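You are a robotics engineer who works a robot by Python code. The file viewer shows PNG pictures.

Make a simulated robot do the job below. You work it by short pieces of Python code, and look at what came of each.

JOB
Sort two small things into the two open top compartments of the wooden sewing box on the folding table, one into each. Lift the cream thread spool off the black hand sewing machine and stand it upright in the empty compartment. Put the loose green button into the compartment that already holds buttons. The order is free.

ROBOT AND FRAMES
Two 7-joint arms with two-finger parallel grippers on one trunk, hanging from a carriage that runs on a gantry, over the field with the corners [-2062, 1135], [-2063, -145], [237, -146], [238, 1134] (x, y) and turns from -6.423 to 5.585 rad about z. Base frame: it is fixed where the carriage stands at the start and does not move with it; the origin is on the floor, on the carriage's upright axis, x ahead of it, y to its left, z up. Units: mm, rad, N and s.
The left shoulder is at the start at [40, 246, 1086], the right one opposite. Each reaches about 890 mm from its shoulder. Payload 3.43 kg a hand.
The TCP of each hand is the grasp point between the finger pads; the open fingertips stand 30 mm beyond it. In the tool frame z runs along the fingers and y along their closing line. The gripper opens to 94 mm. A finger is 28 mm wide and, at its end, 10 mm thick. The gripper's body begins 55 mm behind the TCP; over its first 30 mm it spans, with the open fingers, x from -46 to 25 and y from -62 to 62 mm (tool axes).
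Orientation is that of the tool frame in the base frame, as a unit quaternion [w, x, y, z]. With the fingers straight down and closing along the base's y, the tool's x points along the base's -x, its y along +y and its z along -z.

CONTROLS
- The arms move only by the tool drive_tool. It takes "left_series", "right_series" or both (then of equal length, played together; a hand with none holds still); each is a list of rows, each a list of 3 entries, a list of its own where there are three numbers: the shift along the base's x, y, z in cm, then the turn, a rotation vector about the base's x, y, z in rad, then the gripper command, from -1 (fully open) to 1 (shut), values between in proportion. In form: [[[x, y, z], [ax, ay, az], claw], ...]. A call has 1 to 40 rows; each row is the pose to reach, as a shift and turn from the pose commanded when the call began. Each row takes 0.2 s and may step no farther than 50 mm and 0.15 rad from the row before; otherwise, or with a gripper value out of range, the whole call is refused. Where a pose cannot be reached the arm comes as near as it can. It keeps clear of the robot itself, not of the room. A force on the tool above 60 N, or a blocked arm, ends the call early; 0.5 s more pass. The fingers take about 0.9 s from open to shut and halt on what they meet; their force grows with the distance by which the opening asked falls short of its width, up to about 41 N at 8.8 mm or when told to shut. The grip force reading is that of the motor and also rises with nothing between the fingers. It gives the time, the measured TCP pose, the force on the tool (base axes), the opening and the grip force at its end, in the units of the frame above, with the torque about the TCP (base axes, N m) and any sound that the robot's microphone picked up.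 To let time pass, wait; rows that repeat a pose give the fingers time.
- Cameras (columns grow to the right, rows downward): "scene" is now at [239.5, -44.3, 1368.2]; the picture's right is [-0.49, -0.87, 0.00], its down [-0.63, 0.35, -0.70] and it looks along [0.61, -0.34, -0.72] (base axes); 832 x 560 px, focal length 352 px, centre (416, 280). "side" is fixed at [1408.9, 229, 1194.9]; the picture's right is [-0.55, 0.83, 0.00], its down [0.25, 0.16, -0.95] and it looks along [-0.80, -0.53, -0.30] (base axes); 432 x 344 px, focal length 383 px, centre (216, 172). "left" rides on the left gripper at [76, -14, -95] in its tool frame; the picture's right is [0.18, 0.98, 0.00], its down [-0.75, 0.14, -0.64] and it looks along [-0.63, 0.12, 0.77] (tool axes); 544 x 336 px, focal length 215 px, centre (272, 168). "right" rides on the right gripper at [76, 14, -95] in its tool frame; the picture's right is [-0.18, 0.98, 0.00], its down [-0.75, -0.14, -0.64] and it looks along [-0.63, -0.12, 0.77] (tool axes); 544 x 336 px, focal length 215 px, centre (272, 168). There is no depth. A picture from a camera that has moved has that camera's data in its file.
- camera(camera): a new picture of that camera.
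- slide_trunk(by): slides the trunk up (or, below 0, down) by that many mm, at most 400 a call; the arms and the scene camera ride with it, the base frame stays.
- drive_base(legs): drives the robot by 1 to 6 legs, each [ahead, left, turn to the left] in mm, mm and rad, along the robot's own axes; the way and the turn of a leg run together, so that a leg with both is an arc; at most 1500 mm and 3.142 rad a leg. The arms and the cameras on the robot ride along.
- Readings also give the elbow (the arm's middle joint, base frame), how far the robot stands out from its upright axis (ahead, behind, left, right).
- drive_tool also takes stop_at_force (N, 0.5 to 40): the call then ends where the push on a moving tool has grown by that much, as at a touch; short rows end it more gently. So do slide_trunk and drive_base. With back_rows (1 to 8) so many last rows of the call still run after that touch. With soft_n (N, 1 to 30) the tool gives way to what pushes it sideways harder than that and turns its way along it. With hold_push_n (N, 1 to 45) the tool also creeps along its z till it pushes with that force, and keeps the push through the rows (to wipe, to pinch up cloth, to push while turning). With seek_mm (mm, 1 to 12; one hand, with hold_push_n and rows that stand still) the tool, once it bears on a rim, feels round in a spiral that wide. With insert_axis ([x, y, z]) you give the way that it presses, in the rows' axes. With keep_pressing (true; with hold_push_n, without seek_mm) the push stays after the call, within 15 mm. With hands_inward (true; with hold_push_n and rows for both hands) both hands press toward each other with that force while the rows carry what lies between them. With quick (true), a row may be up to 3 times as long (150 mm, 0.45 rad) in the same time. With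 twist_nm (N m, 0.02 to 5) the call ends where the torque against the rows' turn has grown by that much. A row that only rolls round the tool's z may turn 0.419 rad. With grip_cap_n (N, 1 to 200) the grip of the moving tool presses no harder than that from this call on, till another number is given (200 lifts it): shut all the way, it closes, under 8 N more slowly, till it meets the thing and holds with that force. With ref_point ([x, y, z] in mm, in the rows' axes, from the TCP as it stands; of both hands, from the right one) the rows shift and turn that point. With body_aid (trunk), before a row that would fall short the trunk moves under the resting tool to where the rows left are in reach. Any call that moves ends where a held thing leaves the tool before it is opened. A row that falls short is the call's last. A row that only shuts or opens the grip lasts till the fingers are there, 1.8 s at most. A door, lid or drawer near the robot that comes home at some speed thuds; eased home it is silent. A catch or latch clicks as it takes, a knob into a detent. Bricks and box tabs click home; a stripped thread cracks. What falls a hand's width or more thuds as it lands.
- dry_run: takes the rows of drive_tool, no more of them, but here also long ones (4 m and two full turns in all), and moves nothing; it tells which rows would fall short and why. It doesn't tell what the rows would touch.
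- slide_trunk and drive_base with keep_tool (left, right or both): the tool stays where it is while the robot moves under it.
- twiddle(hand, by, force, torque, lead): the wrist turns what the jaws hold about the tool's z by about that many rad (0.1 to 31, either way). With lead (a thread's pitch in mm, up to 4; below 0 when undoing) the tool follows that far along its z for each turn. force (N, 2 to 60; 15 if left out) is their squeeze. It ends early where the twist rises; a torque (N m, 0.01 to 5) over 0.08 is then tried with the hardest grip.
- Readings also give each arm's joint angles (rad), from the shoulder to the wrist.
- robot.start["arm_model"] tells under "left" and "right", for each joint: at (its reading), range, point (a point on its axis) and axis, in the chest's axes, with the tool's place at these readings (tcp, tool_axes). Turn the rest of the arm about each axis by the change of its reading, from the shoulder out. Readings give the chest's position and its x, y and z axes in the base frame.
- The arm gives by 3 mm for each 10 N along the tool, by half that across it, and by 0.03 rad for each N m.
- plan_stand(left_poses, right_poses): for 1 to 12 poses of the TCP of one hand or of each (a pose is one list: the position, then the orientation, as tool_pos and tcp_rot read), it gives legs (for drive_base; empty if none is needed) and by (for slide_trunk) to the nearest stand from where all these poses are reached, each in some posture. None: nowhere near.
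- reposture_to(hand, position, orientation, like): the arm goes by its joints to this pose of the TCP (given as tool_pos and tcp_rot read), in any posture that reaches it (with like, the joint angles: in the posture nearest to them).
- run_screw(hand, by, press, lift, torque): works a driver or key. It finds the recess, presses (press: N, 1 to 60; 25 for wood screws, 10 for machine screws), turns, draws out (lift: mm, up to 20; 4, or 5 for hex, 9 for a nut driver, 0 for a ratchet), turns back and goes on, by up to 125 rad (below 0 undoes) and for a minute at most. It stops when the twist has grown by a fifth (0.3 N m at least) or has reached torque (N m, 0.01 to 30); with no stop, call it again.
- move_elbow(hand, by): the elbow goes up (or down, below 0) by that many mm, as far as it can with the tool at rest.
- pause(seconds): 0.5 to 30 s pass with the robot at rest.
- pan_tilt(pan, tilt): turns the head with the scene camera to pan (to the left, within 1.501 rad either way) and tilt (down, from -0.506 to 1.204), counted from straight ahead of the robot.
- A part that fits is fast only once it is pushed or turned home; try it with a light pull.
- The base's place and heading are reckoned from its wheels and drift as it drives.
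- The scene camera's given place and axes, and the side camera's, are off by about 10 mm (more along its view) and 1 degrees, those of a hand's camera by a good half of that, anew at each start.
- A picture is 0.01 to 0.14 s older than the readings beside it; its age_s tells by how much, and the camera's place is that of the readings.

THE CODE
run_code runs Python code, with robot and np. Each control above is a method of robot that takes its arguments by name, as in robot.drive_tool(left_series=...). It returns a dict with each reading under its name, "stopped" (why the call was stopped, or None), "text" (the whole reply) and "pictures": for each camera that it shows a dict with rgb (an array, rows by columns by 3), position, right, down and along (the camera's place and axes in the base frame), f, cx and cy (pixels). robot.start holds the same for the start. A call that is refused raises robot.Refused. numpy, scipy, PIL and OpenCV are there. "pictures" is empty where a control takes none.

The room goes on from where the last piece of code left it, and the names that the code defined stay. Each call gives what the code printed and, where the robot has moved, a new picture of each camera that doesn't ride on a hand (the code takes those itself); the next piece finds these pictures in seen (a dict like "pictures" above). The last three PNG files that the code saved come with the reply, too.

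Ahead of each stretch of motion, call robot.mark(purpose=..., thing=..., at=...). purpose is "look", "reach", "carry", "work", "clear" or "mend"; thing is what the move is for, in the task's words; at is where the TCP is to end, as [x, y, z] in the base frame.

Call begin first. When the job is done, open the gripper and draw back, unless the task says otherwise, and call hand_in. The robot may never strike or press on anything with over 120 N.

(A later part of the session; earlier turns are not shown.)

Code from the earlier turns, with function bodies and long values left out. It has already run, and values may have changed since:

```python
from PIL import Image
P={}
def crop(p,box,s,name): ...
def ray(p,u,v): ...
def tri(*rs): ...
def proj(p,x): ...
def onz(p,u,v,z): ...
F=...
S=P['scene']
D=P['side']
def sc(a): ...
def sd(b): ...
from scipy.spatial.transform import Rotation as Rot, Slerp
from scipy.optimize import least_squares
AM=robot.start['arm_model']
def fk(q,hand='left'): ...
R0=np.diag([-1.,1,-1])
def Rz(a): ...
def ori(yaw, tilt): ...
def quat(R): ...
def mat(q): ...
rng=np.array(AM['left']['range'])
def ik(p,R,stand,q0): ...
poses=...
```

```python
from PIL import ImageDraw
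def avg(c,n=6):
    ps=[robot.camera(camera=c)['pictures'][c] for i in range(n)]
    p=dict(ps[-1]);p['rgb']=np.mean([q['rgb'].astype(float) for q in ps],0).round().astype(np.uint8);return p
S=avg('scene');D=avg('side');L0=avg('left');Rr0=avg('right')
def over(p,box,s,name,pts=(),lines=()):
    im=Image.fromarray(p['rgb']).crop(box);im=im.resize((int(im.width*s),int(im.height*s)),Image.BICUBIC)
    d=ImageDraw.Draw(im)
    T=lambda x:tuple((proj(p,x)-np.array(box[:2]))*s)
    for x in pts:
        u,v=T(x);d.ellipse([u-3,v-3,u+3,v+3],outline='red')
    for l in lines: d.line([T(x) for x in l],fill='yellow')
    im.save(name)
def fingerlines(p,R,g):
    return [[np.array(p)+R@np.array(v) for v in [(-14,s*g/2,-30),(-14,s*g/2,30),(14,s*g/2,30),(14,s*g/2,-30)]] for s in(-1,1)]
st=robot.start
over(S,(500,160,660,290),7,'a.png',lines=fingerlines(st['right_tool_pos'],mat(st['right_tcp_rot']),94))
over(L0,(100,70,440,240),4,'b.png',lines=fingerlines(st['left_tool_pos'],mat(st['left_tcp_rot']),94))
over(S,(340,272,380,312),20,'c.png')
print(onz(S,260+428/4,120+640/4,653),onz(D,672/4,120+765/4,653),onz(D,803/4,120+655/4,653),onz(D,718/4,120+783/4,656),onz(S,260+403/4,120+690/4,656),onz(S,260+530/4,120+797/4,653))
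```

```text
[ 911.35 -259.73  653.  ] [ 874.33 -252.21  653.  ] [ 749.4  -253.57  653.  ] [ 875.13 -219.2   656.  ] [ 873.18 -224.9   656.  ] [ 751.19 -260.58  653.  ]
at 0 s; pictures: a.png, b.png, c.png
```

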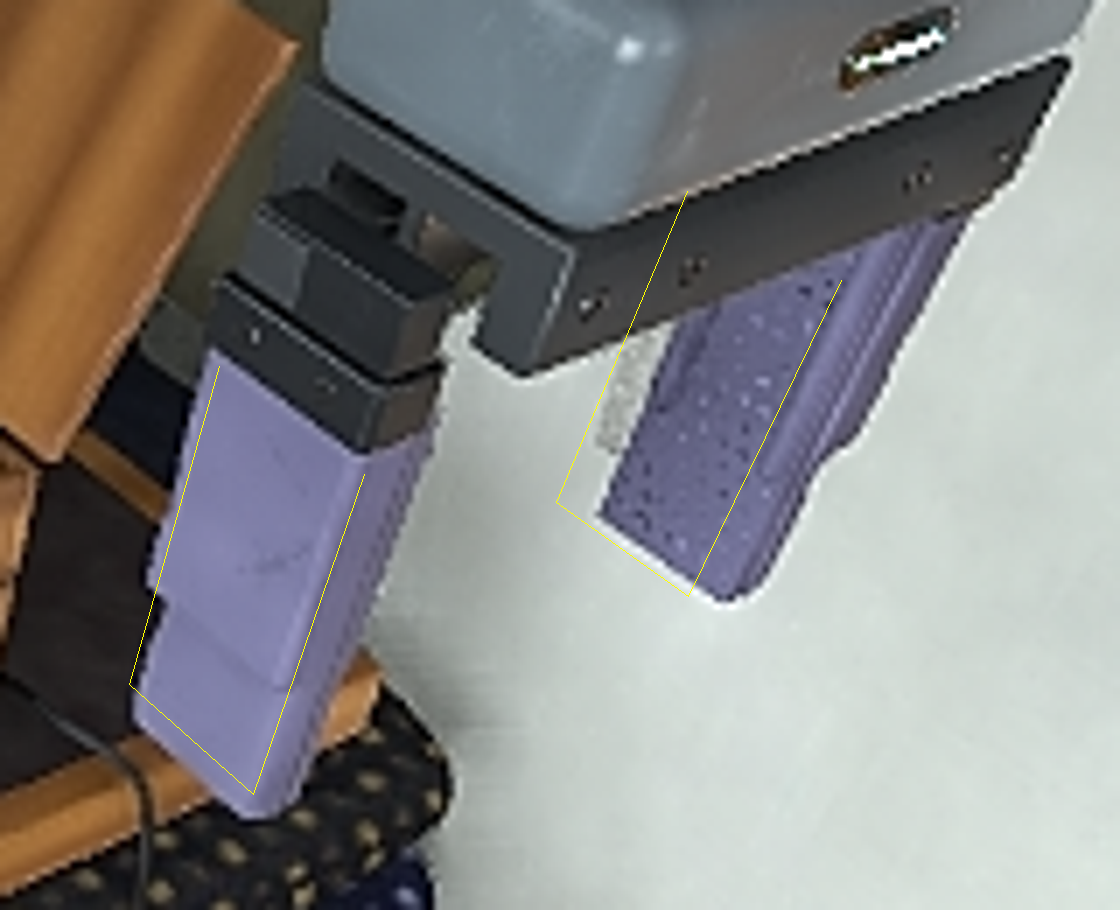

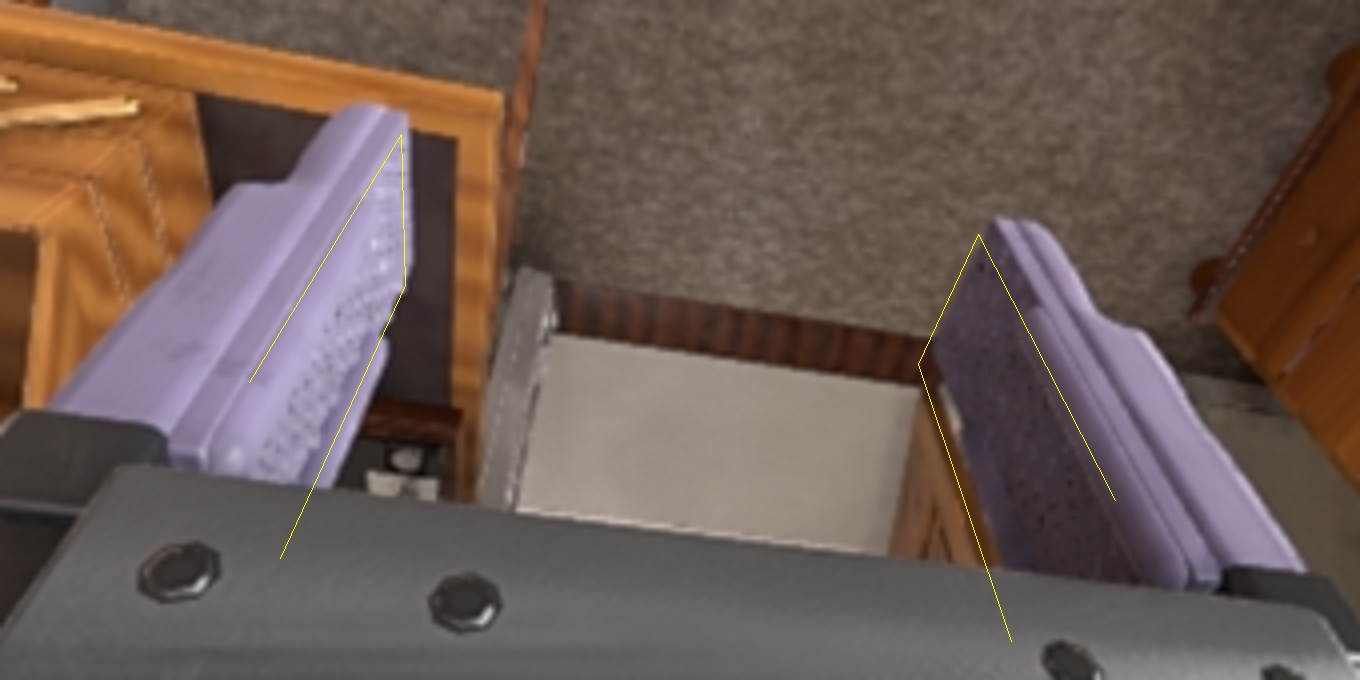

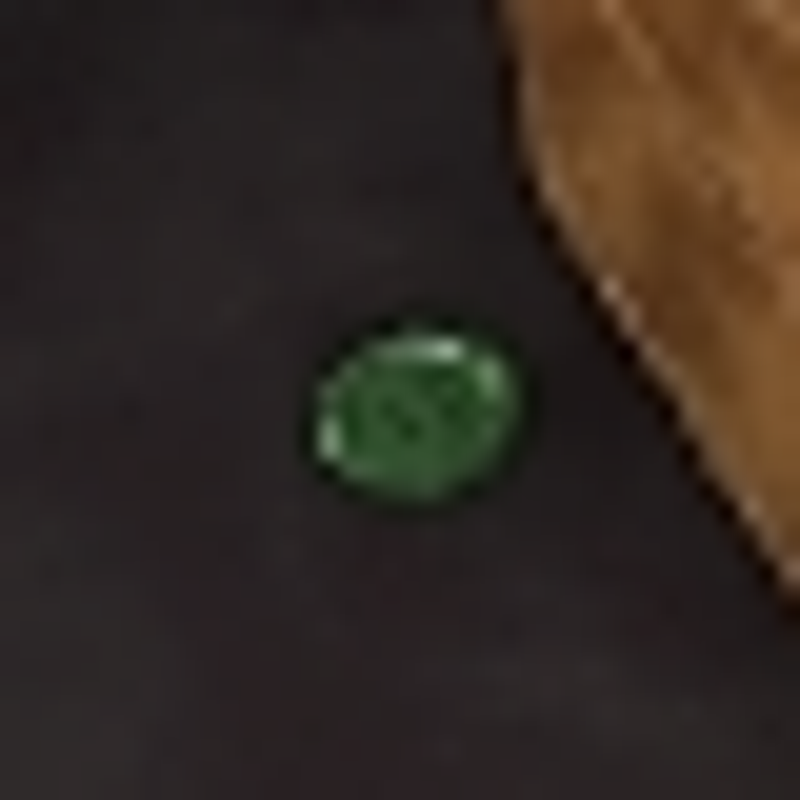

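```python
import time
def rv(a,t):
    K=np.array([[0,-a[2],a[1]],[a[2],0,-a[0]],[-a[1],a[0],0]]);return np.eye(3)+np.sin(t)*K+(1-np.cos(t))*K@K
_m=AM['left'];_P=np.array(_m['point']);_A=np.array(_m['axis']);_A/=np.linalg.norm(_A,axis=1)[:,None];_at=np.array(_m['at']);_T=np.array(_m['tcp']);_TA=Rot.from_matrix(np.array(_m['tool_axes']).T).as_matrix()
def fk2(q):
    R=np.eye(3);t=np.zeros(3);pts=np.zeros((7,3));ax=np.zeros((7,3))
    for i in range(7):
        p=R@_P[i]+t;a=R@_A[i];pts[i]=p;ax[i]=a
        Ri=rv(a,q[i]-_at[i]);R=Ri@R;t=Ri@(t-p)+p
    return R@_T+t,R@_TA,pts,ax
def ik(p,R,stand,q0,mg=0.25):
    c=np.array([stand[0],stand[1],stand[3]]);Rb=Rz(stand[2])
    pl=Rb.T@(np.array(p)-c);Rl=Rb.T@R
    def f(q):
        a,b,_,_=fk2(q);return np.r_[a-pl,200*Rot.from_matrix(b@Rl.T).as_rotvec(),1*(q-q0),4*(np.maximum(0,q-rng[:,1]+mg)+np.minimum(0,q-rng[:,0]-mg))]
    def J(q):
        a,b,pts,ax=fk2(q);return np.vstack([np.cross(ax,a-pts).T,200*ax.T,np.eye(7),4*np.diag(((q>rng[:,1]-mg)|(q<rng[:,0]+mg))*1.)])
    s=least_squares(f,np.clip(q0,rng[:,0]+.011,rng[:,1]-.011),J,bounds=(rng[:,0]+.01,rng[:,1]-.01),max_nfev=60)
    return s.x,np.linalg.norm(s.fun[:6]),fk2(s.x)[2]@Rb.T+c
poses={'mid':([880,-330,1100],ori(-40,5)),'sp_up':([1060,-220,1010],ori(-35,10)),'spool':([1060,-220,927],ori(-35,10)),'sp_up2':([1000,-260,1010],ori(-35,10)),'ov':([830,-325,990],ori(-35,10)),'place':([830,-325,838],ori(-35,10)),'ov2':([830,-280,1040],ori(-50,12)),'ov3':([850,-150,1050],ori(-80,22)),'pre':([860,-90,950],ori(-90,25)),'btn':([873,-221,686],ori(-90,25)),'pre2':([860,-90,950],ori(-90,25)),'up':([820,-170,1050],ori(-70,25)),'over':([820,-500,1020],ori(-30,25)),'rel':([820,-510,815],ori(-30,25))}
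for xy in [(230,-140)]:
  for h in (-0.7,-0.85,-1.0):
    for z in (1087,1170,1250):
        stand=(*xy,h,z);q=_at.copy();out=[]
        for k,(p,R) in poses.items():
            q,e,pts=ik(p,R,stand,q);m=np.minimum(q-rng[:,0],rng[:,1]-q);out.append(f"{k}:{e:.0f}/{m.min():.2f}j{m.argmin()+1}")
            if k=='btn': w=pts[4].round(),pts[3].round()
        print(stand,' '.join(out),w)
```

```text
(230, -140, -0.7, 1087) mid:0/0.01j3 sp_up:13/0.01j3 spool:0/0.01j3 sp_up2:0/0.13j5 ov:0/0.23j5 place:0/0.29j3 ov2:0/0.24j5 ov3:0/0.15j5 pre:0/0.11j5 btn:0/0.28j3 pre2:0/0.09j5 up:0/0.18j5 over:0/0.26j5 rel:0/0.22j7 (array([ 859., -111.,  929.]), array([ 751.,   97., 1091.]))
(230, -140, -0.7, 1170) mid:0/0.18j3 sp_up:0/0.01j3 spool:0/0.23j3 sp_up2:0/0.23j5 ov:0/0.24j5 place:0/0.37j3 ov2:0/0.24j5 ov3:0/0.22j5 pre:0/0.24j3 btn:0/0.36j3 pre2:0/0.24j5 up:0/0.16j5 over:0/0.23j5 rel:0/0.29j7 (array([ 860., -112.,  930.]), array([ 752.,   70., 1120.]))
(230, -140, -0.7, 1250) mid:0/0.23j3 sp_up:0/0.16j3 spool:0/0.22j3 sp_up2:0/0.33j5 ov:0/0.30j5 place:0/0.41j3 ov2:0/0.27j5 ov3:0/0.29j5 pre:0/0.34j3 btn:0/0.48j3 pre2:0/0.45j5 up:0/0.24j5 over:0/0.21j5 rel:0/0.46j2 (array([ 857., -114.,  930.]), array([ 740.,   42., 1138.]))
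(230, -140, -0.85, 1087) mid:0/0.03j3 sp_up:0/0.01j3 spool:0/0.18j5 sp_up2:0/0.09j5 ov:0/0.20j5 place:0/0.24j3 ov2:0/0.14j5 ov3:25/0.01j5 pre:56/0.01j3 btn:0/0.22j3 pre2:0/0.01j5 up:0/0.36j5 over:35/0.01j1 rel:62/0.01j1 (array([ 864., -110.,  930.]), array([ 763.,  103., 1090.]))
(230, -140, -0.85, 1170) mid:0/0.14j3 sp_up:0/0.17j3 spool:0/0.25j3 sp_up2:0/0.20j5 ov:0/0.24j5 place:0/0.25j3 ov2:0/0.21j5 ov3:12/0.01j3 pre:0/0.04j5 btn:0/0.46j3 pre2:0/0.21j5 up:0/0.27j5 over:33/0.01j1 rel:97/0.01j1 (array([ 865., -111.,  930.]), array([ 767.,   77., 1121.]))
(230, -140, -0.85, 1250) mid:0/0.21j3 sp_up:0/0.22j3 spool:0/0.25j3 sp_up2:0/0.30j3 ov:0/0.29j5 place:0/0.34j3 ov2:0/0.24j5 ov3:0/0.10j5 pre:0/0.31j5 btn:0/0.51j3 pre2:0/0.48j5 up:0/0.20j5 over:0/0.17j5 rel:0/0.37j7 (array([ 861., -112.,  930.]), array([ 763.,   40., 1150.]))
(230, -140, -1.0, 1087) mid:13/0.01j3 sp_up:0/0.01j5 spool:0/0.11j5 sp_up2:0/0.01j5 ov:0/0.08j5 place:0/0.23j3 ov2:0/0.01j5 ov3:115/0.01j3 pre:138/0.01j5 btn:0/0.19j3 pre2:0/0.16j5 up:0/0.23j5 over:0/0.01j2 rel:12/0.01j1 (array([ 868., -110.,  930.]), array([ 762.,  112., 1074.]))
(230, -140, -1.0, 1170) mid:0/0.04j5 sp_up:0/0.12j5 spool:0/0.24j3 sp_up2:0/0.10j5 ov:0/0.16j5 place:0/0.24j3 ov2:0/0.02j5 ov3:0/0.01j5 pre:0/0.39j5 btn:0/0.91j4 pre2:0/0.46j4 up:0/0.25j4 over:0/0.03j5 rel:0/0.22j7 (array([ 869., -110.,  930.]), array([ 771.,   84., 1115.]))
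(230, -140, -1.0, 1250) mid:0/0.13j5 sp_up:0/0.22j3 spool:0/0.25j3 sp_up2:0/0.24j5 ov:0/0.24j5 place:0/0.25j3 ov2:0/0.13j5 ov3:0/0.06j5 pre:0/0.34j5 btn:0/0.65j3 pre2:0/0.51j4 up:0/0.23j4 over:0/0.09j5 rel:0/0.31j7 (array([ 864., -111.,  930.]), array([ 779.,   33., 1160.]))
at 0 s; pictures: none, as the robot has not moved
```

```python
def show(r):
    print({k:r[k] for k in ['stopped','clock','left_tool_pos','left_tcp_rot','left_wrist_force','left_torque','left_finger_gap','left_gripper_force','left_joint angles','left_elbow','robot x, y, heading','chest position'] if k in r})
robot.mark(purpose='reach',thing='cream thread spool',at=[655,-499,1109])
r=robot.drive_base(legs=[[270,-46,-0.785]]);show(r)
if not r['stopped']:
    r=robot.slide_trunk(by=170,keep_tool='left');show(r)
    r=robot.pan_tilt(pan=0.72,tilt=0.95);print(r['text'])
S1=avg('scene');L1=avg('left');D1=avg('side');st1=r
over(L1,(0,0,544,336),2.4,'a.png')
```

```text
{'stopped': None, 'clock': 2.7, 'left_tool_pos': [647.6, -508.4, 1109.1], 'left_tcp_rot': [0.001, 0.386, 0.923, 0.0], 'left_wrist_force': [-0.3, 0.1, 0.2], 'left_torque': [0.0, 0.0, -0.02], 'left_finger_gap': 94.0, 'left_gripper_force': 0.0, 'left_joint angles': [2.395, -0.157, -2.365, 0.956, -1.459, 1.162, 2.389], 'left_elbow': [545.6, -222.8, 1315.5], 'robot x, y, heading': [224.7, -140.0, -0.794], 'chest position': [225.5, -144.0, 1086.3]}
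{'stopped': None, 'clock': 5.6, 'left_tool_pos': [646.7, -508.4, 1108.5], 'left_tcp_rot': [0.001, 0.386, 0.923, 0.0], 'left_wrist_force': [-0.8, -0.2, 0.4], 'left_torque': [0.04, 0.0, 0.02], 'left_finger_gap': 94.0, 'left_gripper_force': 0.1, 'left_joint angles': [2.103, 0.079, -2.1, 1.309, -1.25, 0.634, 2.759], 'left_elbow': [639.0, -212.1, 1416.0], 'robot x, y, heading': [224.9, -140.2, -0.794], 'chest position': [225.6, -142.8, 1256.1]}
clock: 7.4
left_tool_pos: [646.6, -507.4, 1108.7]
left_tcp_rot: [0.001, 0.386, 0.923, 0.0]
left_wrist_force: [-0.7, 0.1, 0.4]
left_torque: [-0.01, 0.02, -0.01]
left_finger_gap: 94.0
left_gripper_force: 0.1
left_joint angles: [2.105, 0.079, -2.1, 1.309, -1.25, 0.635, 2.759]
left_elbow: [638.2, -212.4, 1414.1]
right_tool_pos: [286.2, -673.2, 1306.2]
right_tcp_rot: [0.001, 0.386, 0.922, 0.0]
right_wrist_force: [-0.5, 0.7, 0.0]
right_torque: [0.0, -0.01, 0.04]
right_finger_gap: 94.0
right_gripper_force: 0.2
right_joint angles: [-0.234, 2.559, 0.567, 1.759, -1.461, 0.953, 2.238]
right_elbow: [20.3, -531.1, 1534.7]
trunk travel left (down, up): [-649.0, 132.0]
robot x, y, heading: [224.9, -140.2, -0.794]
stands out: [608.0, 94.0, 325.0, 502.0]
chest position: [225.6, -142.7, 1255.8]
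chest axes: [[0.7021, -0.7121, 0.0], [0.7121, 0.7021, 0.0], [0.0, 0.0, 1.0]]
head pan, tilt: [0.721, 0.949]
at 7 s; pictures: scene, side, a.png
```

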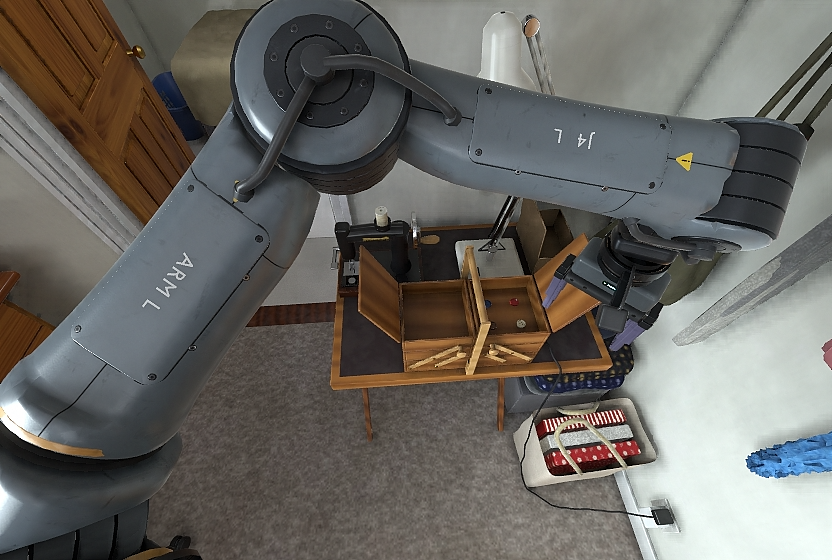

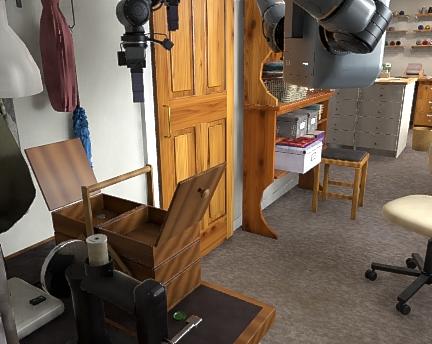

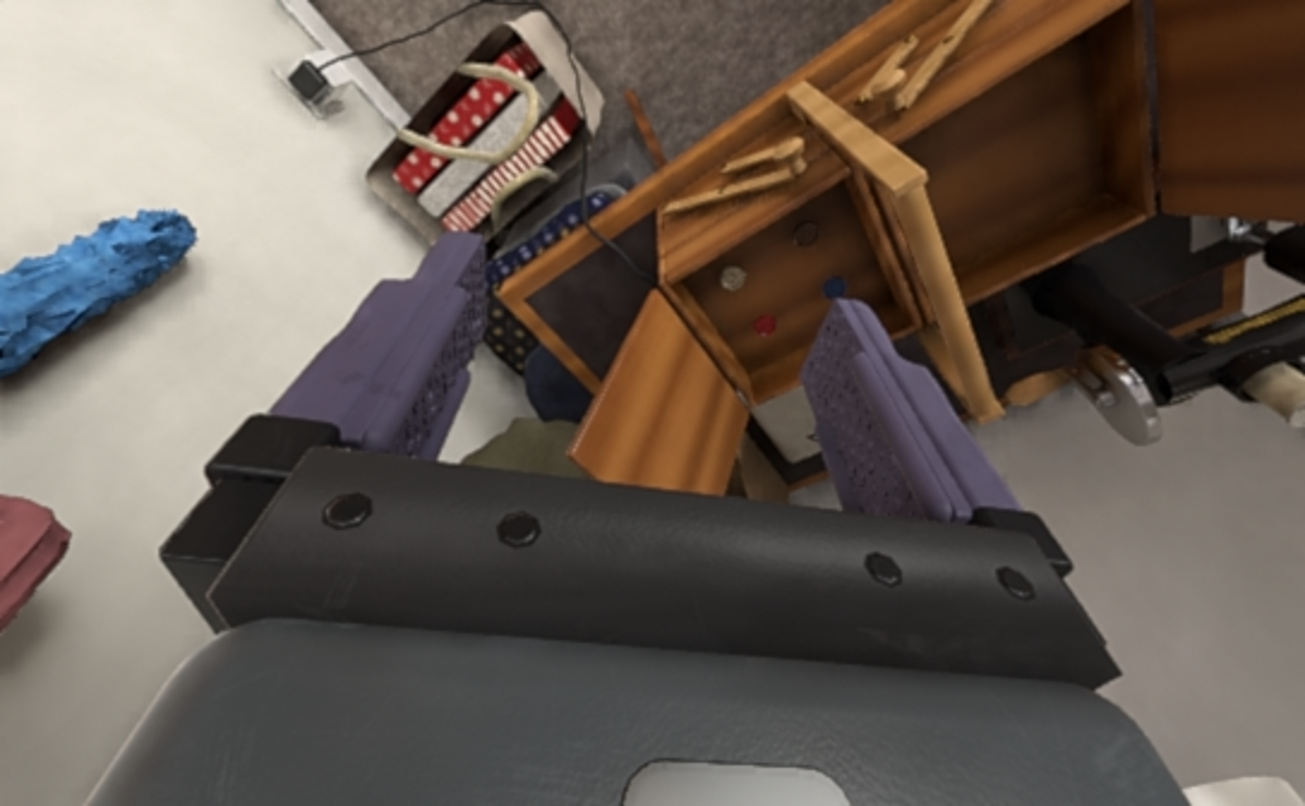

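```python
from scipy.interpolate import PchipInterpolator, CubicSpline
def claw(g): return float(np.clip(1-2*g/94,-1,1))
cur={'p':np.array(r['left_tool_pos']),'R':mat(r['left_tcp_rot']),'g':94.}
def path(wps,step=38,astep=0.11,start=None):
    s0=start or cur
    ps=np.array([s0['p']]+[np.array(w[0],float) for w in wps]);Rs=Rot.from_matrix([s0['R']]+[w[1] for w in wps]);gs=[s0['g']]+[w[2] for w in wps]
    d=np.maximum(np.linalg.norm(np.diff(ps,axis=0),axis=1)/step,(Rs[1:]*Rs[:-1].inv()).magnitude()/astep);d=np.maximum(d,1e-3)
    s=np.r_[0,np.cumsum(d)];n=max(2,int(np.ceil(s[-1]))+2)
    w=np.ones(n);
    if n>=4: w[0]=w[-1]=.35;w[1]=w[-2]=.75
    t=np.minimum(np.cumsum(w)/w.sum()*s[-1],s[-1])
    return list(zip(PchipInterpolator(s,ps)(t),Slerp(s,Rs)(t).as_matrix(),np.interp(t,s,gs)))
def rows(pl,start=None):
    s0=start or cur
    return [[((p-s0['p'])/10).tolist(),Rot.from_matrix(R@s0['R'].T).as_rotvec().tolist(),claw(g)] for p,R,g in pl]
def go(wps,step=38,astep=0.11,**kw):
    global last
    pl=path(wps,step,astep);last=robot.drive_tool(left_series=rows(pl),**kw)
    if last['stopped']: cur.update(p=np.array(last['left_tool_pos']),R=mat(last['left_tcp_rot']),g=pl[-1][2])
    else: cur.update(p=pl[-1][0],R=pl[-1][1],g=pl[-1][2])
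    print('\n'.join(l for l in last['text'].split('\n') if not l.startswith(('right_','stands','chest axes','head','trunk tr','robot x'))));return last
def dry(wps):
    x=robot.dry_run(left_series=rows([(np.array(p,float),R,g) for p,R,g in wps]));print(x['text']);return x
print('lamp neck',tri(ray(S,397,0),ray(S1,501,52)),tri(ray(S,446,52),ray(S1,530,26)))
print('spool',tri(ray(S1,381.5,209.5),ray(D1,96.7,238.5)),tri(ray(S1,381.5,209.5),ray(S,318.2,173.5)))
for n,uv in {'white':(733,278),'red':(765,325),'blue':(835,287),'brown':(806,234)}.items(): print(n,onz(L1,uv[0]/2.4,uv[1]/2.4,782))
Rs_=ori(-38,8)
x=dry([([860,-305,1065],ori(-42,4),70),([1050,-214,1000],Rs_,60),([1060,-220,927],Rs_,60),([1060,-220,990],Rs_,0),([830,-325,960],Rs_,0),([830,-325,838],Rs_,0),([820,-300,1040],ori(-50,12),50),([850,-150,1050],ori(-80,22),50),([860,-90,950],ori(-90,25),50),([873,-221,686],ori(-90,25),50),([860,-90,950],ori(-90,25),50),([820,-170,1050],ori(-70,25),0),([810,-500,1000],ori(-30,25),0),([820,-510,815],ori(-30,25),0)])
print([k for k in x])
over(S1,(320,190,620,400),4.5,'a.png')
```

```text
lamp neck (array([1094.6 , -466.98, 1248.6 ]), [7.5481722910936355, 7.548172291093495]) (array([ 968.31, -485.73, 1250.68]), [82.51889784115947, 82.51889784115964])
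spool (array([1066.19, -221.98,  921.42]), [1.860129914575541, 1.8601299145752934]) (array([1075.05, -223.57,  913.99]), [1.0889066292062632, 1.0889066292065537])
white [ 794.56 -523.6   782.  ]
red [ 854.15 -522.32  782.  ]
blue [ 854.48 -452.77  782.  ]
brown [ 794.4  -453.95  782.  ]
every row is in reach
['stopped', 'text', 'every row is in reach', 'pictures']
at 7 s; pictures: scene, side, a.png
```

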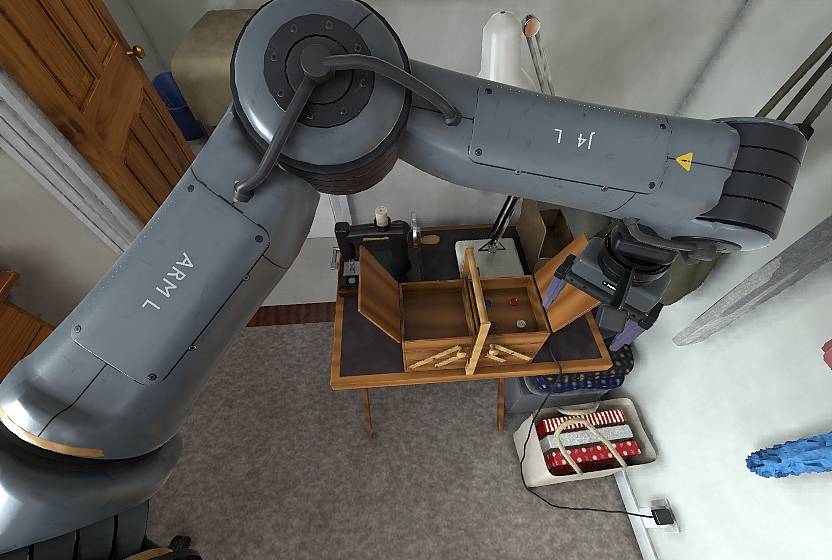

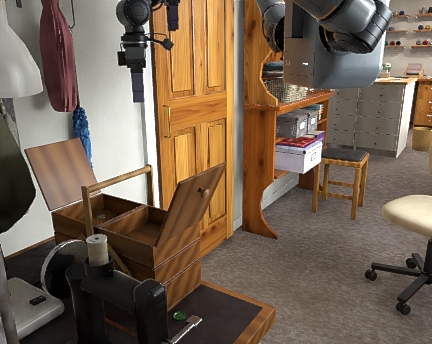

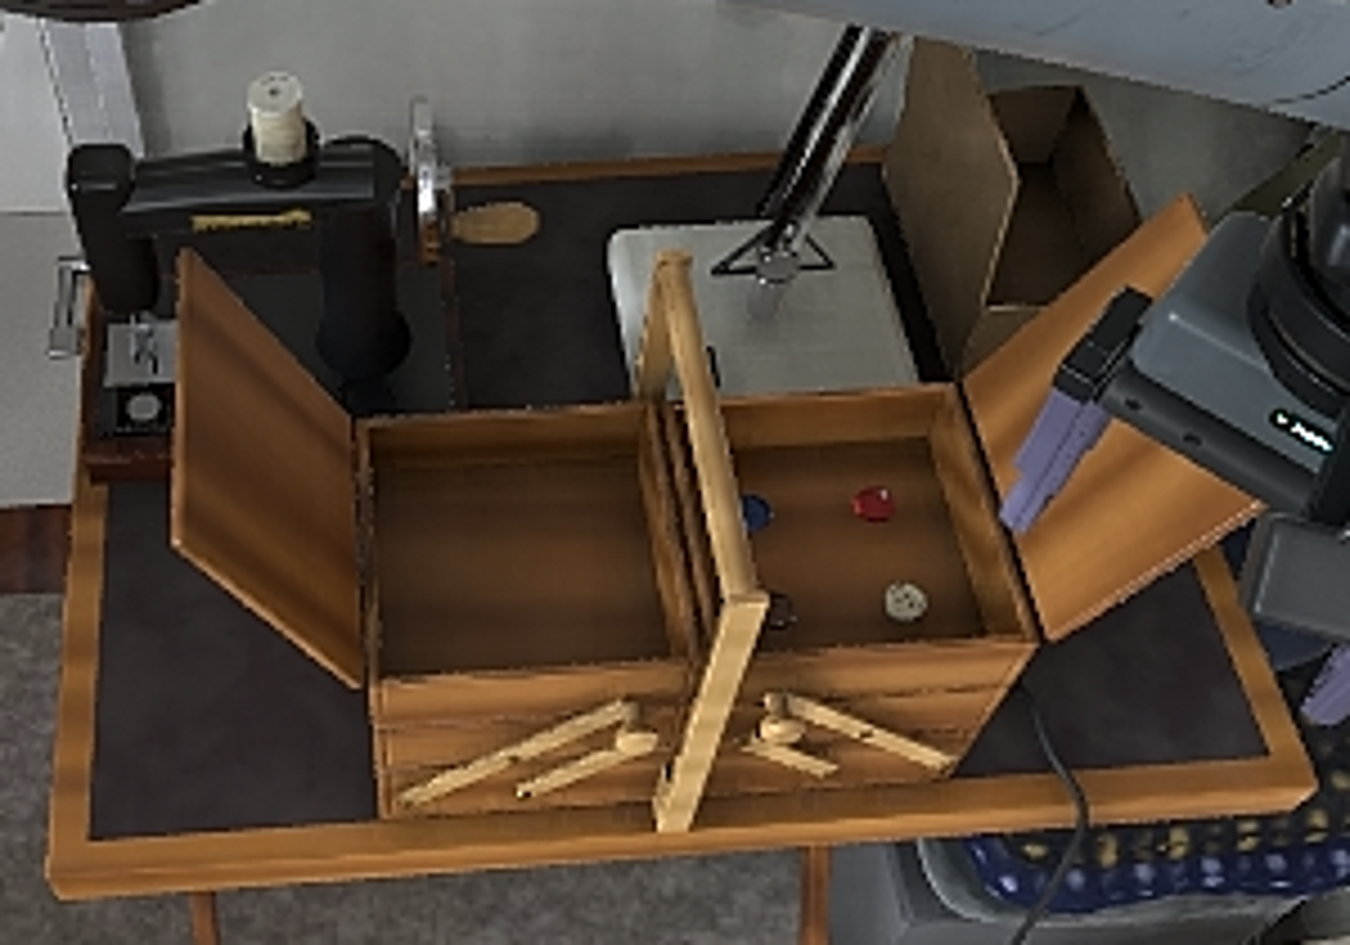

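```python
robot.mark(purpose='reach',thing='cream thread spool',at=[1060,-215,927])
go([([840,-305,1070],ori(-42,4),74)])
L2=robot.camera(camera='left')['pictures']['left'];st2=last;D2=robot.camera(camera='side')['pictures']['side']
if not last['stopped']:
    go([([965,-235,1045],ori(-40,6),66),([1050,-208,1000],Rs_,60)])
L3=avg('left');st3=last;D3=avg('side');S3=avg('scene')
over(L2,(0,0,544,336),2.5,'a.png');over(L3,(0,0,544,336),2.5,'b.png')
over(D3,(0,100,216,300),5,'c.png',lines=fingerlines(last['left_tool_pos'],mat(last['left_tcp_rot']),last['left_finger_gap']))
```

```text
clock: 9.8
left_tool_pos: [841.1, -307.3, 1072.0]
left_tcp_rot: [0.03, 0.359, 0.933, -0.014]
left_wrist_force: [0.4, -0.3, 0.6]
left_torque: [-0.03, 0.0, -0.01]
left_finger_gap: 75.0
left_gripper_force: 0.0
left_joint angles: [2.166, 0.719, -2.264, 1.597, -1.236, 0.382, 2.435]
left_elbow: [742.4, -22.0, 1391.1]
left joints allow a turn about the tool's z of: [5.411, -0.524]
chest position: [225.6, -142.7, 1256.3]
clock: 12.2
left_tool_pos: [1050.4, -209.2, 1001.0]
left_tcp_rot: [0.064, 0.324, 0.944, -0.023]
left_wrist_force: [-0.4, -0.6, 0.3]
left_torque: [-0.01, -0.02, 0.0]
left_finger_gap: 61.0
left_gripper_force: 0.0
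left_joint angles: [1.796, 0.698, -2.258, 0.717, -1.182, 0.494, 1.798]
left_elbow: [759.0, -53.6, 1296.1]
left joints allow a turn about the tool's z of: [4.887, -1.745]
chest position: [225.6, -142.7, 1256.4]
at 12 s; pictures: scene, side, a.png, b.png, c.png
```

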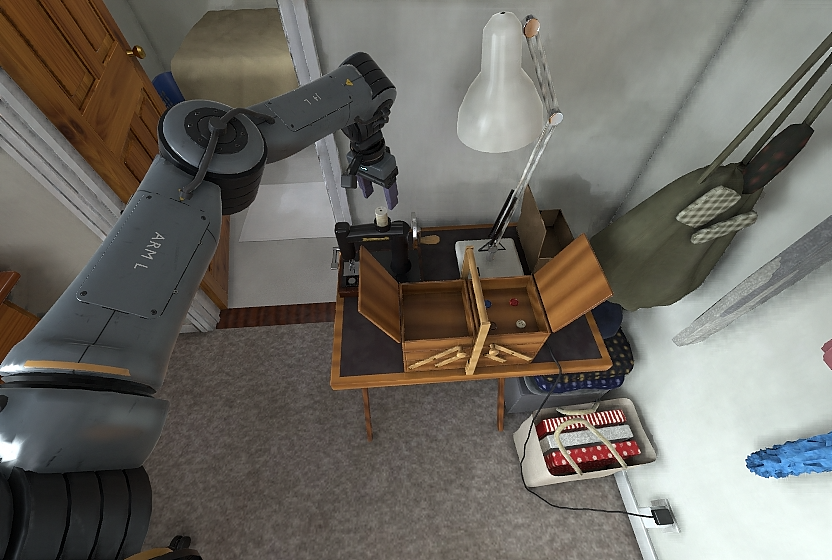

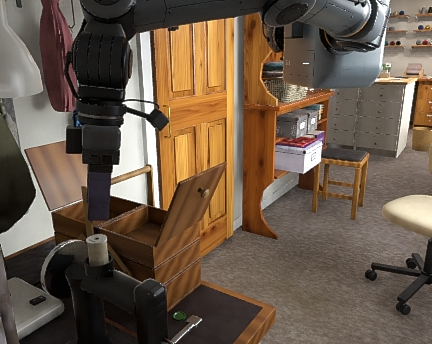

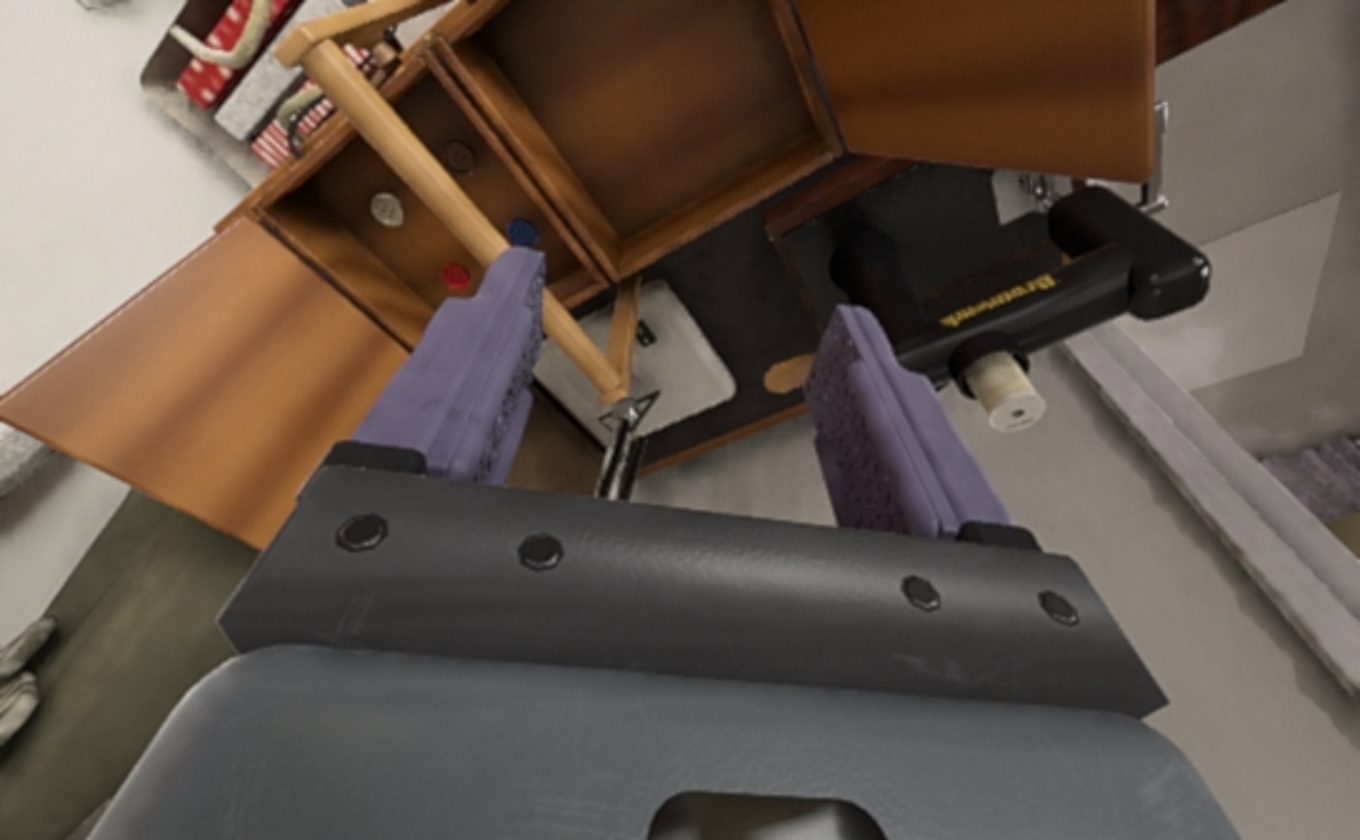

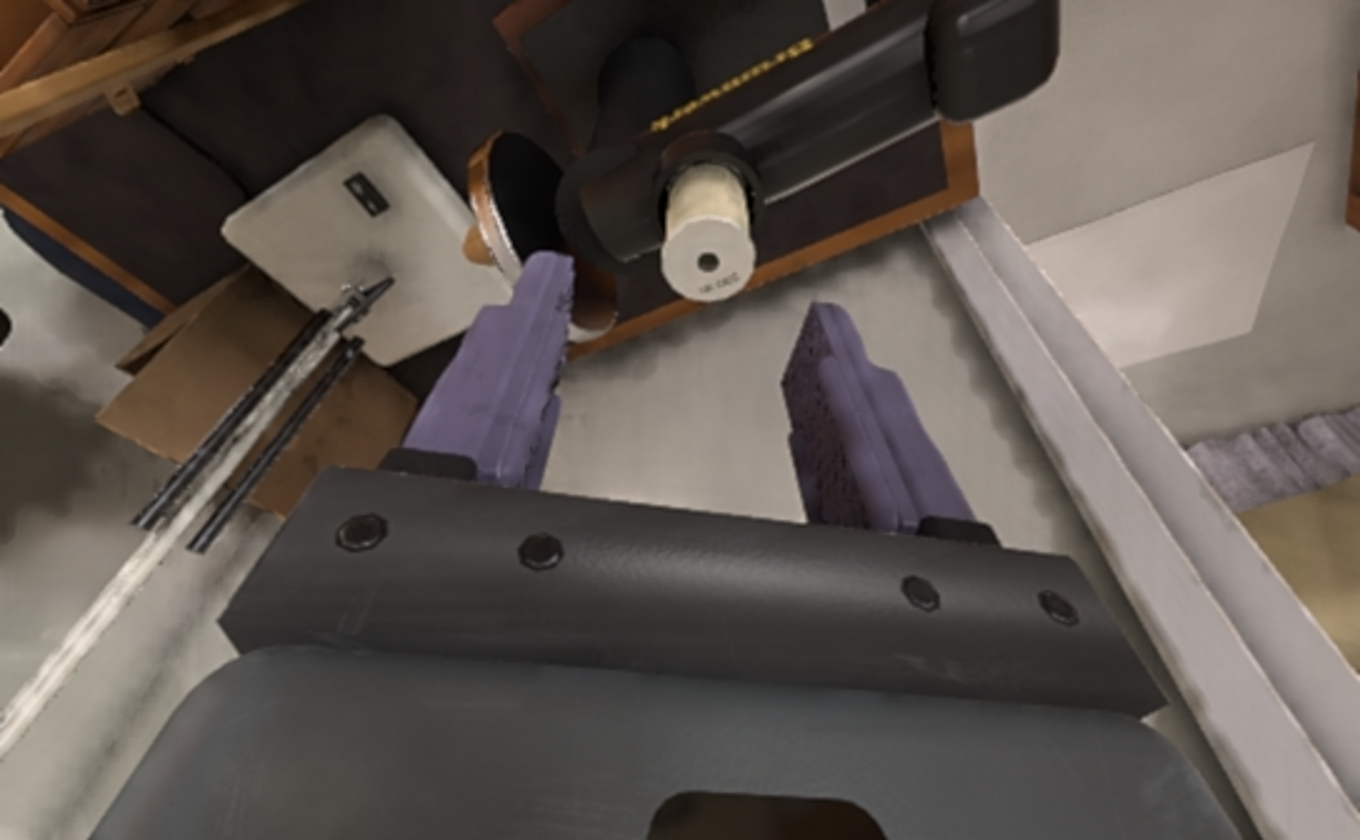

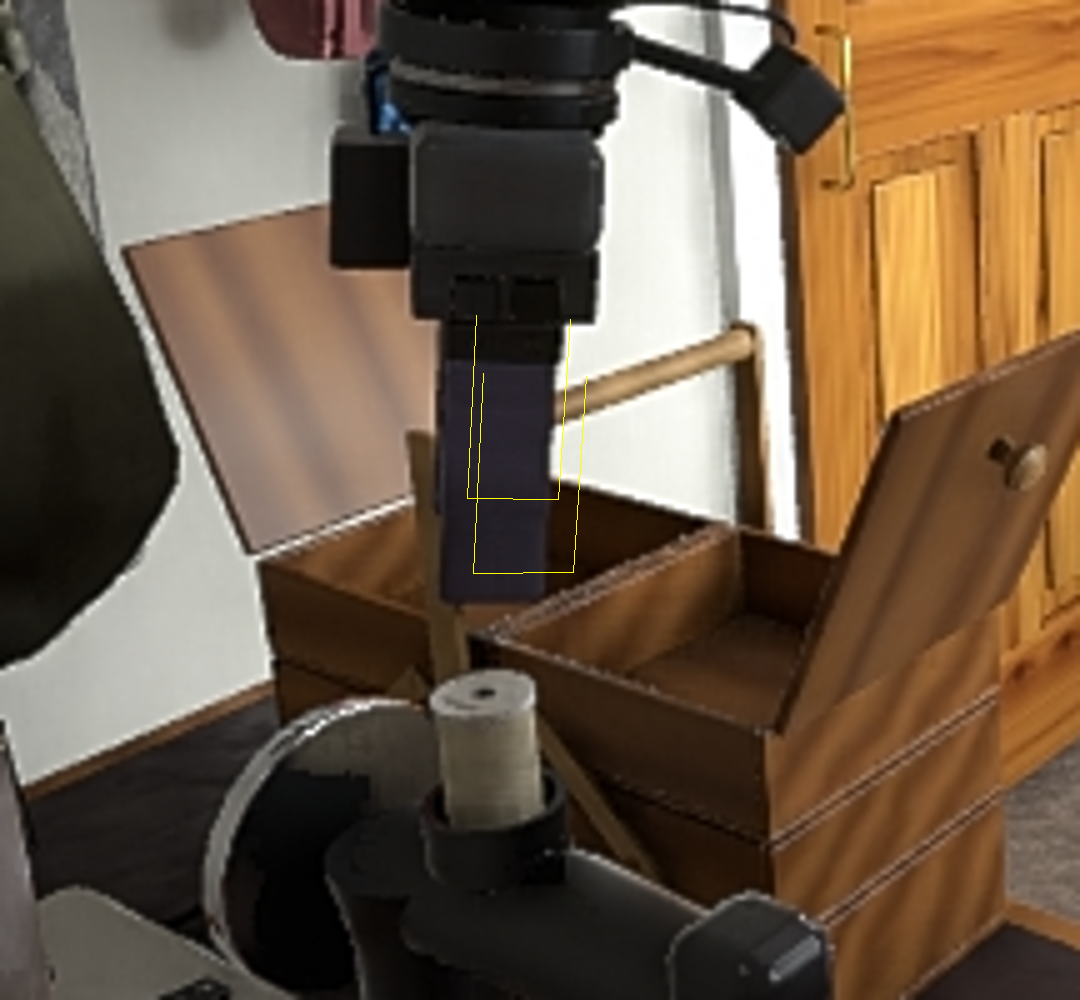

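```python
views={'L0':(L0,'L'),'L1':(L1,'L'),'L2':(L2,'L'),'L3':(L3,'L'),'D':(D3,'D'),'S1':(S1,'S'),'S0':(S,'S0')}
cS0=lambda a:('S0',260+a[0]/4,120+a[1]/4);cD=lambda b:('D',b[0]/4,120+b[1]/4);cS1=lambda a:('S1',320+a[0]/4.5,190+a[1]/4.5)
cL=lambda n,a,s=2.5:(n,a[0]/s,a[1]/s)
OB={k:[cS0(a),cD(b)] for k,(a,b) in F.items() if k in('spooltop','button','inlaycorner','boxbot','Llid_far','Rlid_far','Rlid_near','whitebtn','h_near','h_far','top_nearR','top_farL','top_farR')}
OB['spooltop']+=[cS1((275,91)),cL('L2',(1018,413)),cL('L3',(708,261.5))]
OB['whitebtn']+=[cS1((905,601)),cL('L1',(733,278),2.4),cL('L2',(387,210))]
OB['red']=[cS1((873,504)),cL('L1',(765,325),2.4),cL('L2',(456,277))]
OB['blue']=[cS0((730,443)),cL('L1',(835,287),2.4),cL('L2',(523,233))]
OB['brown']=[cL('L1',(806,234),2.4),cL('L2',(458,157)),cS1((775,609))]
OB['Rlid_near']+=[cS1((1262,508)),cL('L1',(569,455),2.4)]
OB['Rlid_far']+=[cS1((1188,195))]
OB['Llid_far']+=[cS1((186,249)),cL('L2',(1152,182))]
OB['inlaycorner']+=[cS1((90,840))]
OB['boxbot']+=[cS1((379,818))]
OB['top_nearR']+=[cS1((1036,643)),cL('L1',(665,285),2.4),cL('L2',(250,208))]
OB['top_farL']+=[cS1((358,420)),cL('L1',(1153,214),2.4),cL('L2',(843,156))]
OB['h_near']+=[cS1((745,600)),cL('L1',(908,186),2.4),cL('L2',(290,47))]
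OB['h_far']+=[cS1((674,255)),cL('L1',(988,416),2.4),cL('L2',(614,399))]
OB['switch']=[cD((152,720)),cL('L2',(644,332)),cL('L3',(366,194))]
OB['machcorner']=[cL('L2',(765,213)),cL('L3',(493,21))]
def tp(st,v): return np.array(st['left_tool_pos'])+mat(st['left_tcp_rot'])@np.array(v,float)
KN=[(tp(st,(14,-47,30)),('L0',100+408/4,70+113/4)),(tp(st,(-14,-47,30)),('L0',100+414/4,70+268/4)),(tp(st,(14,47,30)),('L0',100+996/4,70+217/4)),(tp(st,(-14,47,30)),('L0',100+932/4,70+345/4)),
(tp(st3,(14,-30.5,30)),cL('L3',(574,256))),(tp(st3,(14,30.5,30)),cL('L3',(813,301))),(tp(st3,(-14,30.5,30)),cL('L3',(781,378))),
(tp(st3,(-14,40.5,30)),('D',441/5,100+602/5)),(tp(st3,(14,40.5,30)),('D',546/5,100+600/5))]
G=['L','D','S','S0'];SIG={'L':(4,.008),'D':(10,.015),'S':(10,.015),'S0':(10,.015)}
def corr(p,c):
    M=np.array([p['right'],p['down'],p['along']]).T;M2=M@Rot.from_rotvec(c[3:]).as_matrix()
    q=dict(p);q.update(position=p['position']+M@c[:3],right=M2[:,0],down=M2[:,1],along=M2[:,2]);return q
def ba():
    global C,X
    ks=list(OB);x0=np.r_[np.zeros(24),np.concatenate([tri(*[ray(views[n][0],u,v) for n,u,v in OB[k]])[0] for k in ks])]
    def f(x):
        c={g:x[6*i:6*i+6] for i,g in enumerate(G)};V={n:corr(p,c[g]) for n,(p,g) in views.items()};o=[]
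        for i,k in enumerate(ks):
            for n,u,v in OB[k]: o.append(proj(V[n],x[24+3*i:27+3*i])-(u,v))
        for w,(n,u,v) in KN: o.append(proj(V[n],w)-(u,v))
        for g in G: o+= [c[g][:3]/SIG[g][0]*.7,c[g][3:]/SIG[g][1]*.7]
        return np.concatenate(o)
    s=least_squares(f,x0,loss='soft_l1',x_scale='jac');C={g:s.x[6*i:6*i+6] for i,g in enumerate(G)};X={k:s.x[24+3*i:27+3*i] for i,k in enumerate(ks)}
    for g in G: print(g,C[g][:3],np.degrees(C[g][3:]))
    V={n:corr(p,C[g]) for n,(p,g) in views.items()}
    for k in ks: print(k,X[k],[round(float(np.linalg.norm(proj(V[n],X[k])-(u,v))),1) for n,u,v in OB[k]])
    print([(proj(V[n],w)-(u,v)).round(1).tolist() for w,(n,u,v) in KN])
ba()
def circ(c,r): return [np.array(c)+r*np.array([np.cos(a),np.sin(a),0]) for a in np.linspace(0,2*np.pi,40)]
sp=X['spooltop'];ln=[circ(sp,15),circ(sp-[0,0,34],21),circ(sp-[0,0,54],21)]
over(corr(L3,C['L']),(220,30,350,140),8,'a.png',lines=ln);over(corr(D3,C['D']),(60,210,140,290),11,'b.png',lines=ln)
```

```text
L [-3.14  2.5   1.39] [-0.41  0.55  0.29]
D [2.96 0.76 2.23] [0.34 0.54 0.36]
S [-5.62 -5.86 -9.91] [-0.39 -0.52  0.17]
S0 [-7.85 -5.06 -8.92] [-0.34 -0.36  0.32]
spooltop [1061.88 -209.25  927.39] [0.8, 0.3, 0.4, 0.7, 0.7]
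button [ 872.35 -209.13  665.84] [0.2, 0.1]
inlaycorner [747.52 -75.71 662.04] [0.5, 0.2, 0.4]
boxbot [ 747.92 -242.02  664.16] [0.8, 0.2, 0.6]
Llid_far [ 906.89 -169.97  979.84] [1.2, 0.3, 0.3, 0.3]
Rlid_far [ 905.59 -643.18  978.07] [0.2, 0.3, 0.2]
Rlid_near [ 745.94 -639.82  978.6 ] [0.4, 0.5, 12.8, 0.9]
h_far [ 924.63 -407.16  932.09] [0.8, 0.5, 0.5, 0.6, 0.7]
h_near [ 729.65 -406.45  933.52] [0.4, 0.5, 0.4, 0.1, 0.3]
top_farL [ 906.38 -243.37  833.6 ] [1.2, 1.8, 0.2, 0.2, 1.4]
top_farR [ 904.13 -567.01  833.66] [0.2, 0.2]
top_nearR [ 748.52 -567.17  833.26] [0.9, 0.5, 0.9, 1.0, 0.3]
whitebtn [ 796.08 -524.25  792.97] [0.3, 0.2, 0.5, 0.0, 0.3]
red [ 857.43 -523.32  790.64] [0.3, 0.4, 0.1]
blue [ 857.43 -454.7   791.  ] [0.1, 0.3, 0.2]
brown [ 797.04 -455.93  791.16] [0.1, 0.2, 0.5]
switch [1026.47 -468.28  696.99] [0.3, 0.5, 0.5]
machcorner [ 988.85 -314.24  684.97] [4.0, 0.9]
[[-0.1, -1.0], [-0.7, -0.8], [-1.4, -1.8], [-0.8, -0.5], [1.3, 3.1], [1.0, 1.5], [0.5, 4.8], [0.3, -0.2], [-0.0, -0.0]]
at 12 s; pictures: a.png, b.png
```

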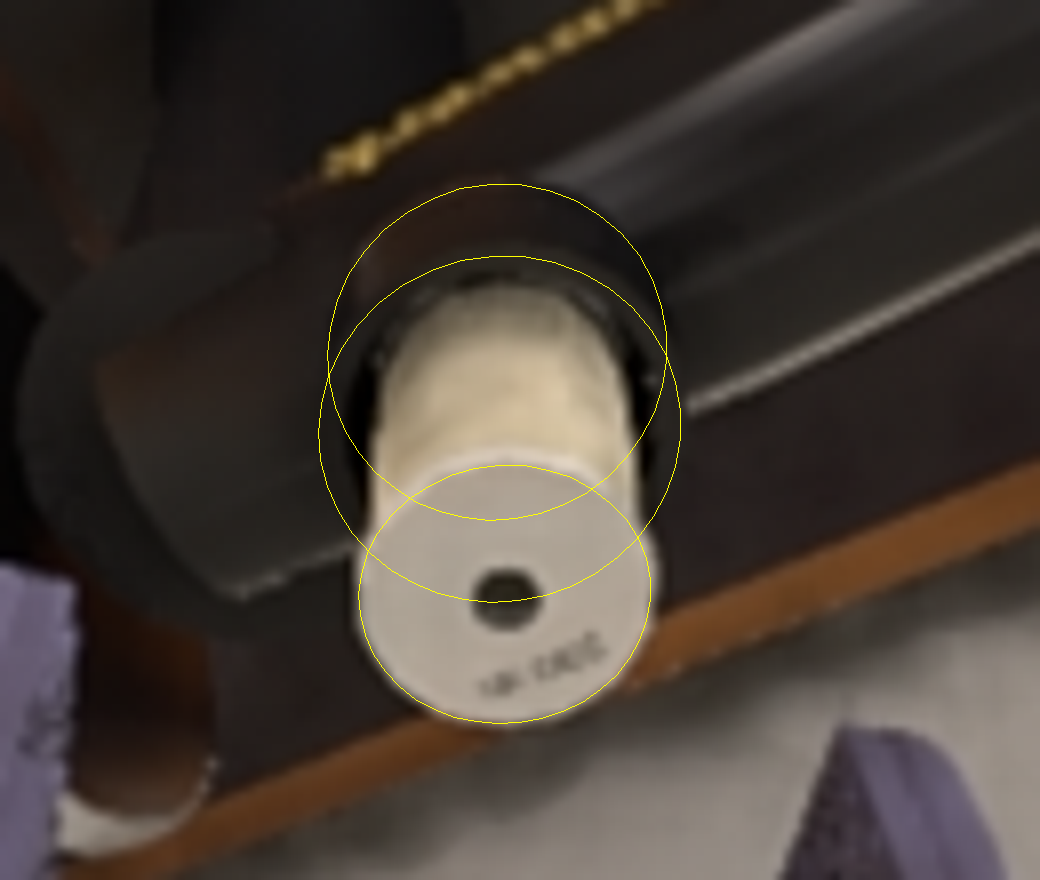

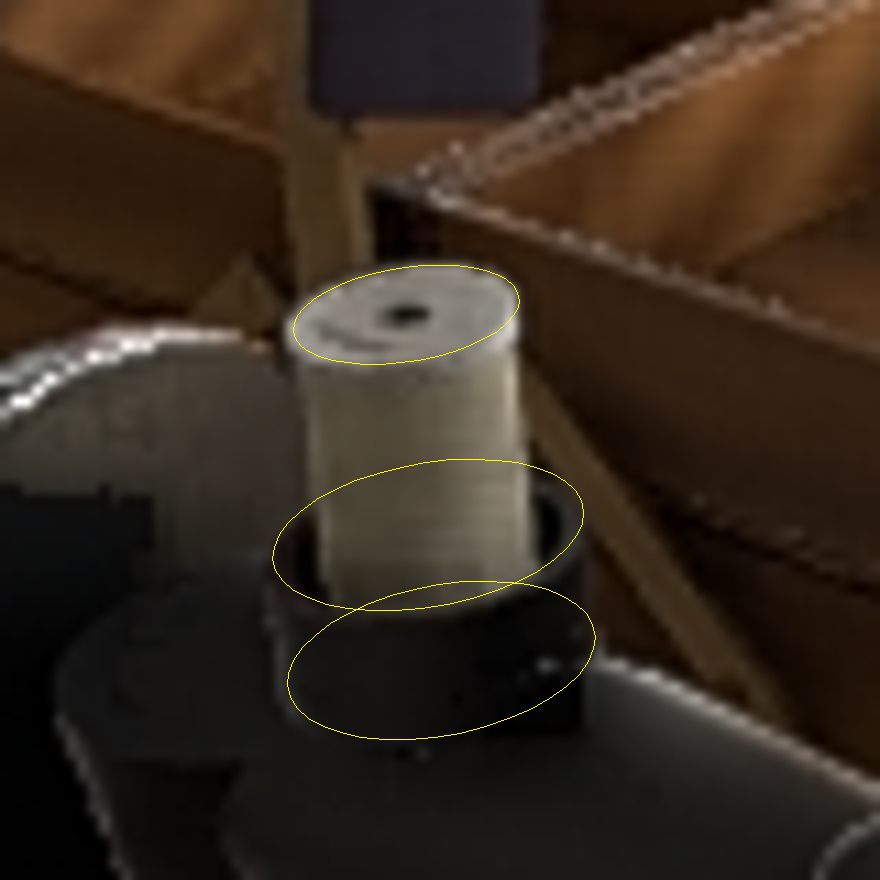

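```python
for p_,s_ in [(L0,st),(L1,st1),(L2,st2),(L3,st3)]: print(mat(s_['left_tcp_rot']).T@(p_['position']-s_['left_tool_pos']))
robot.mark(purpose='reach',thing='cream thread spool',at=[1060,-208,931])
go([([1060,-207.3,930.5],Rs_,56)],step=25)
L4=avg('left');st4=last;D4=avg('side')
fl=fingerlines(last['left_tool_pos'],mat(last['left_tcp_rot']),last['left_finger_gap'])
over(corr(L4,C['L']),(170,50,390,220),5,'a.png',lines=ln+fl);over(corr(D4,C['D']),(50,190,150,290),9,'b.png',lines=ln+fl)
```

```text
[ 75.99 -13.9  -96.75]
[ 76.52 -14.31 -95.85]
[ 76.94 -15.6  -95.01]
[ 76.59 -15.05 -94.13]
clock: 13.6
left_tool_pos: [1059.1, -208.6, 930.2]
left_tcp_rot: [0.066, 0.325, 0.943, -0.023]
left_wrist_force: [0.3, 0.0, 0.5]
left_torque: [-0.01, 0.0, 0.01]
left_finger_gap: 56.1
left_gripper_force: 0.0
left_joint angles: [1.6, 0.635, -2.203, 0.536, -1.091, 0.511, 1.758]
left_elbow: [761.0, -74.1, 1244.3]
left joints allow a turn about the tool's z of: [5.061, -1.396]
chest position: [225.6, -142.7, 1256.3]
at 14 s; pictures: scene, side, a.png, b.png
```

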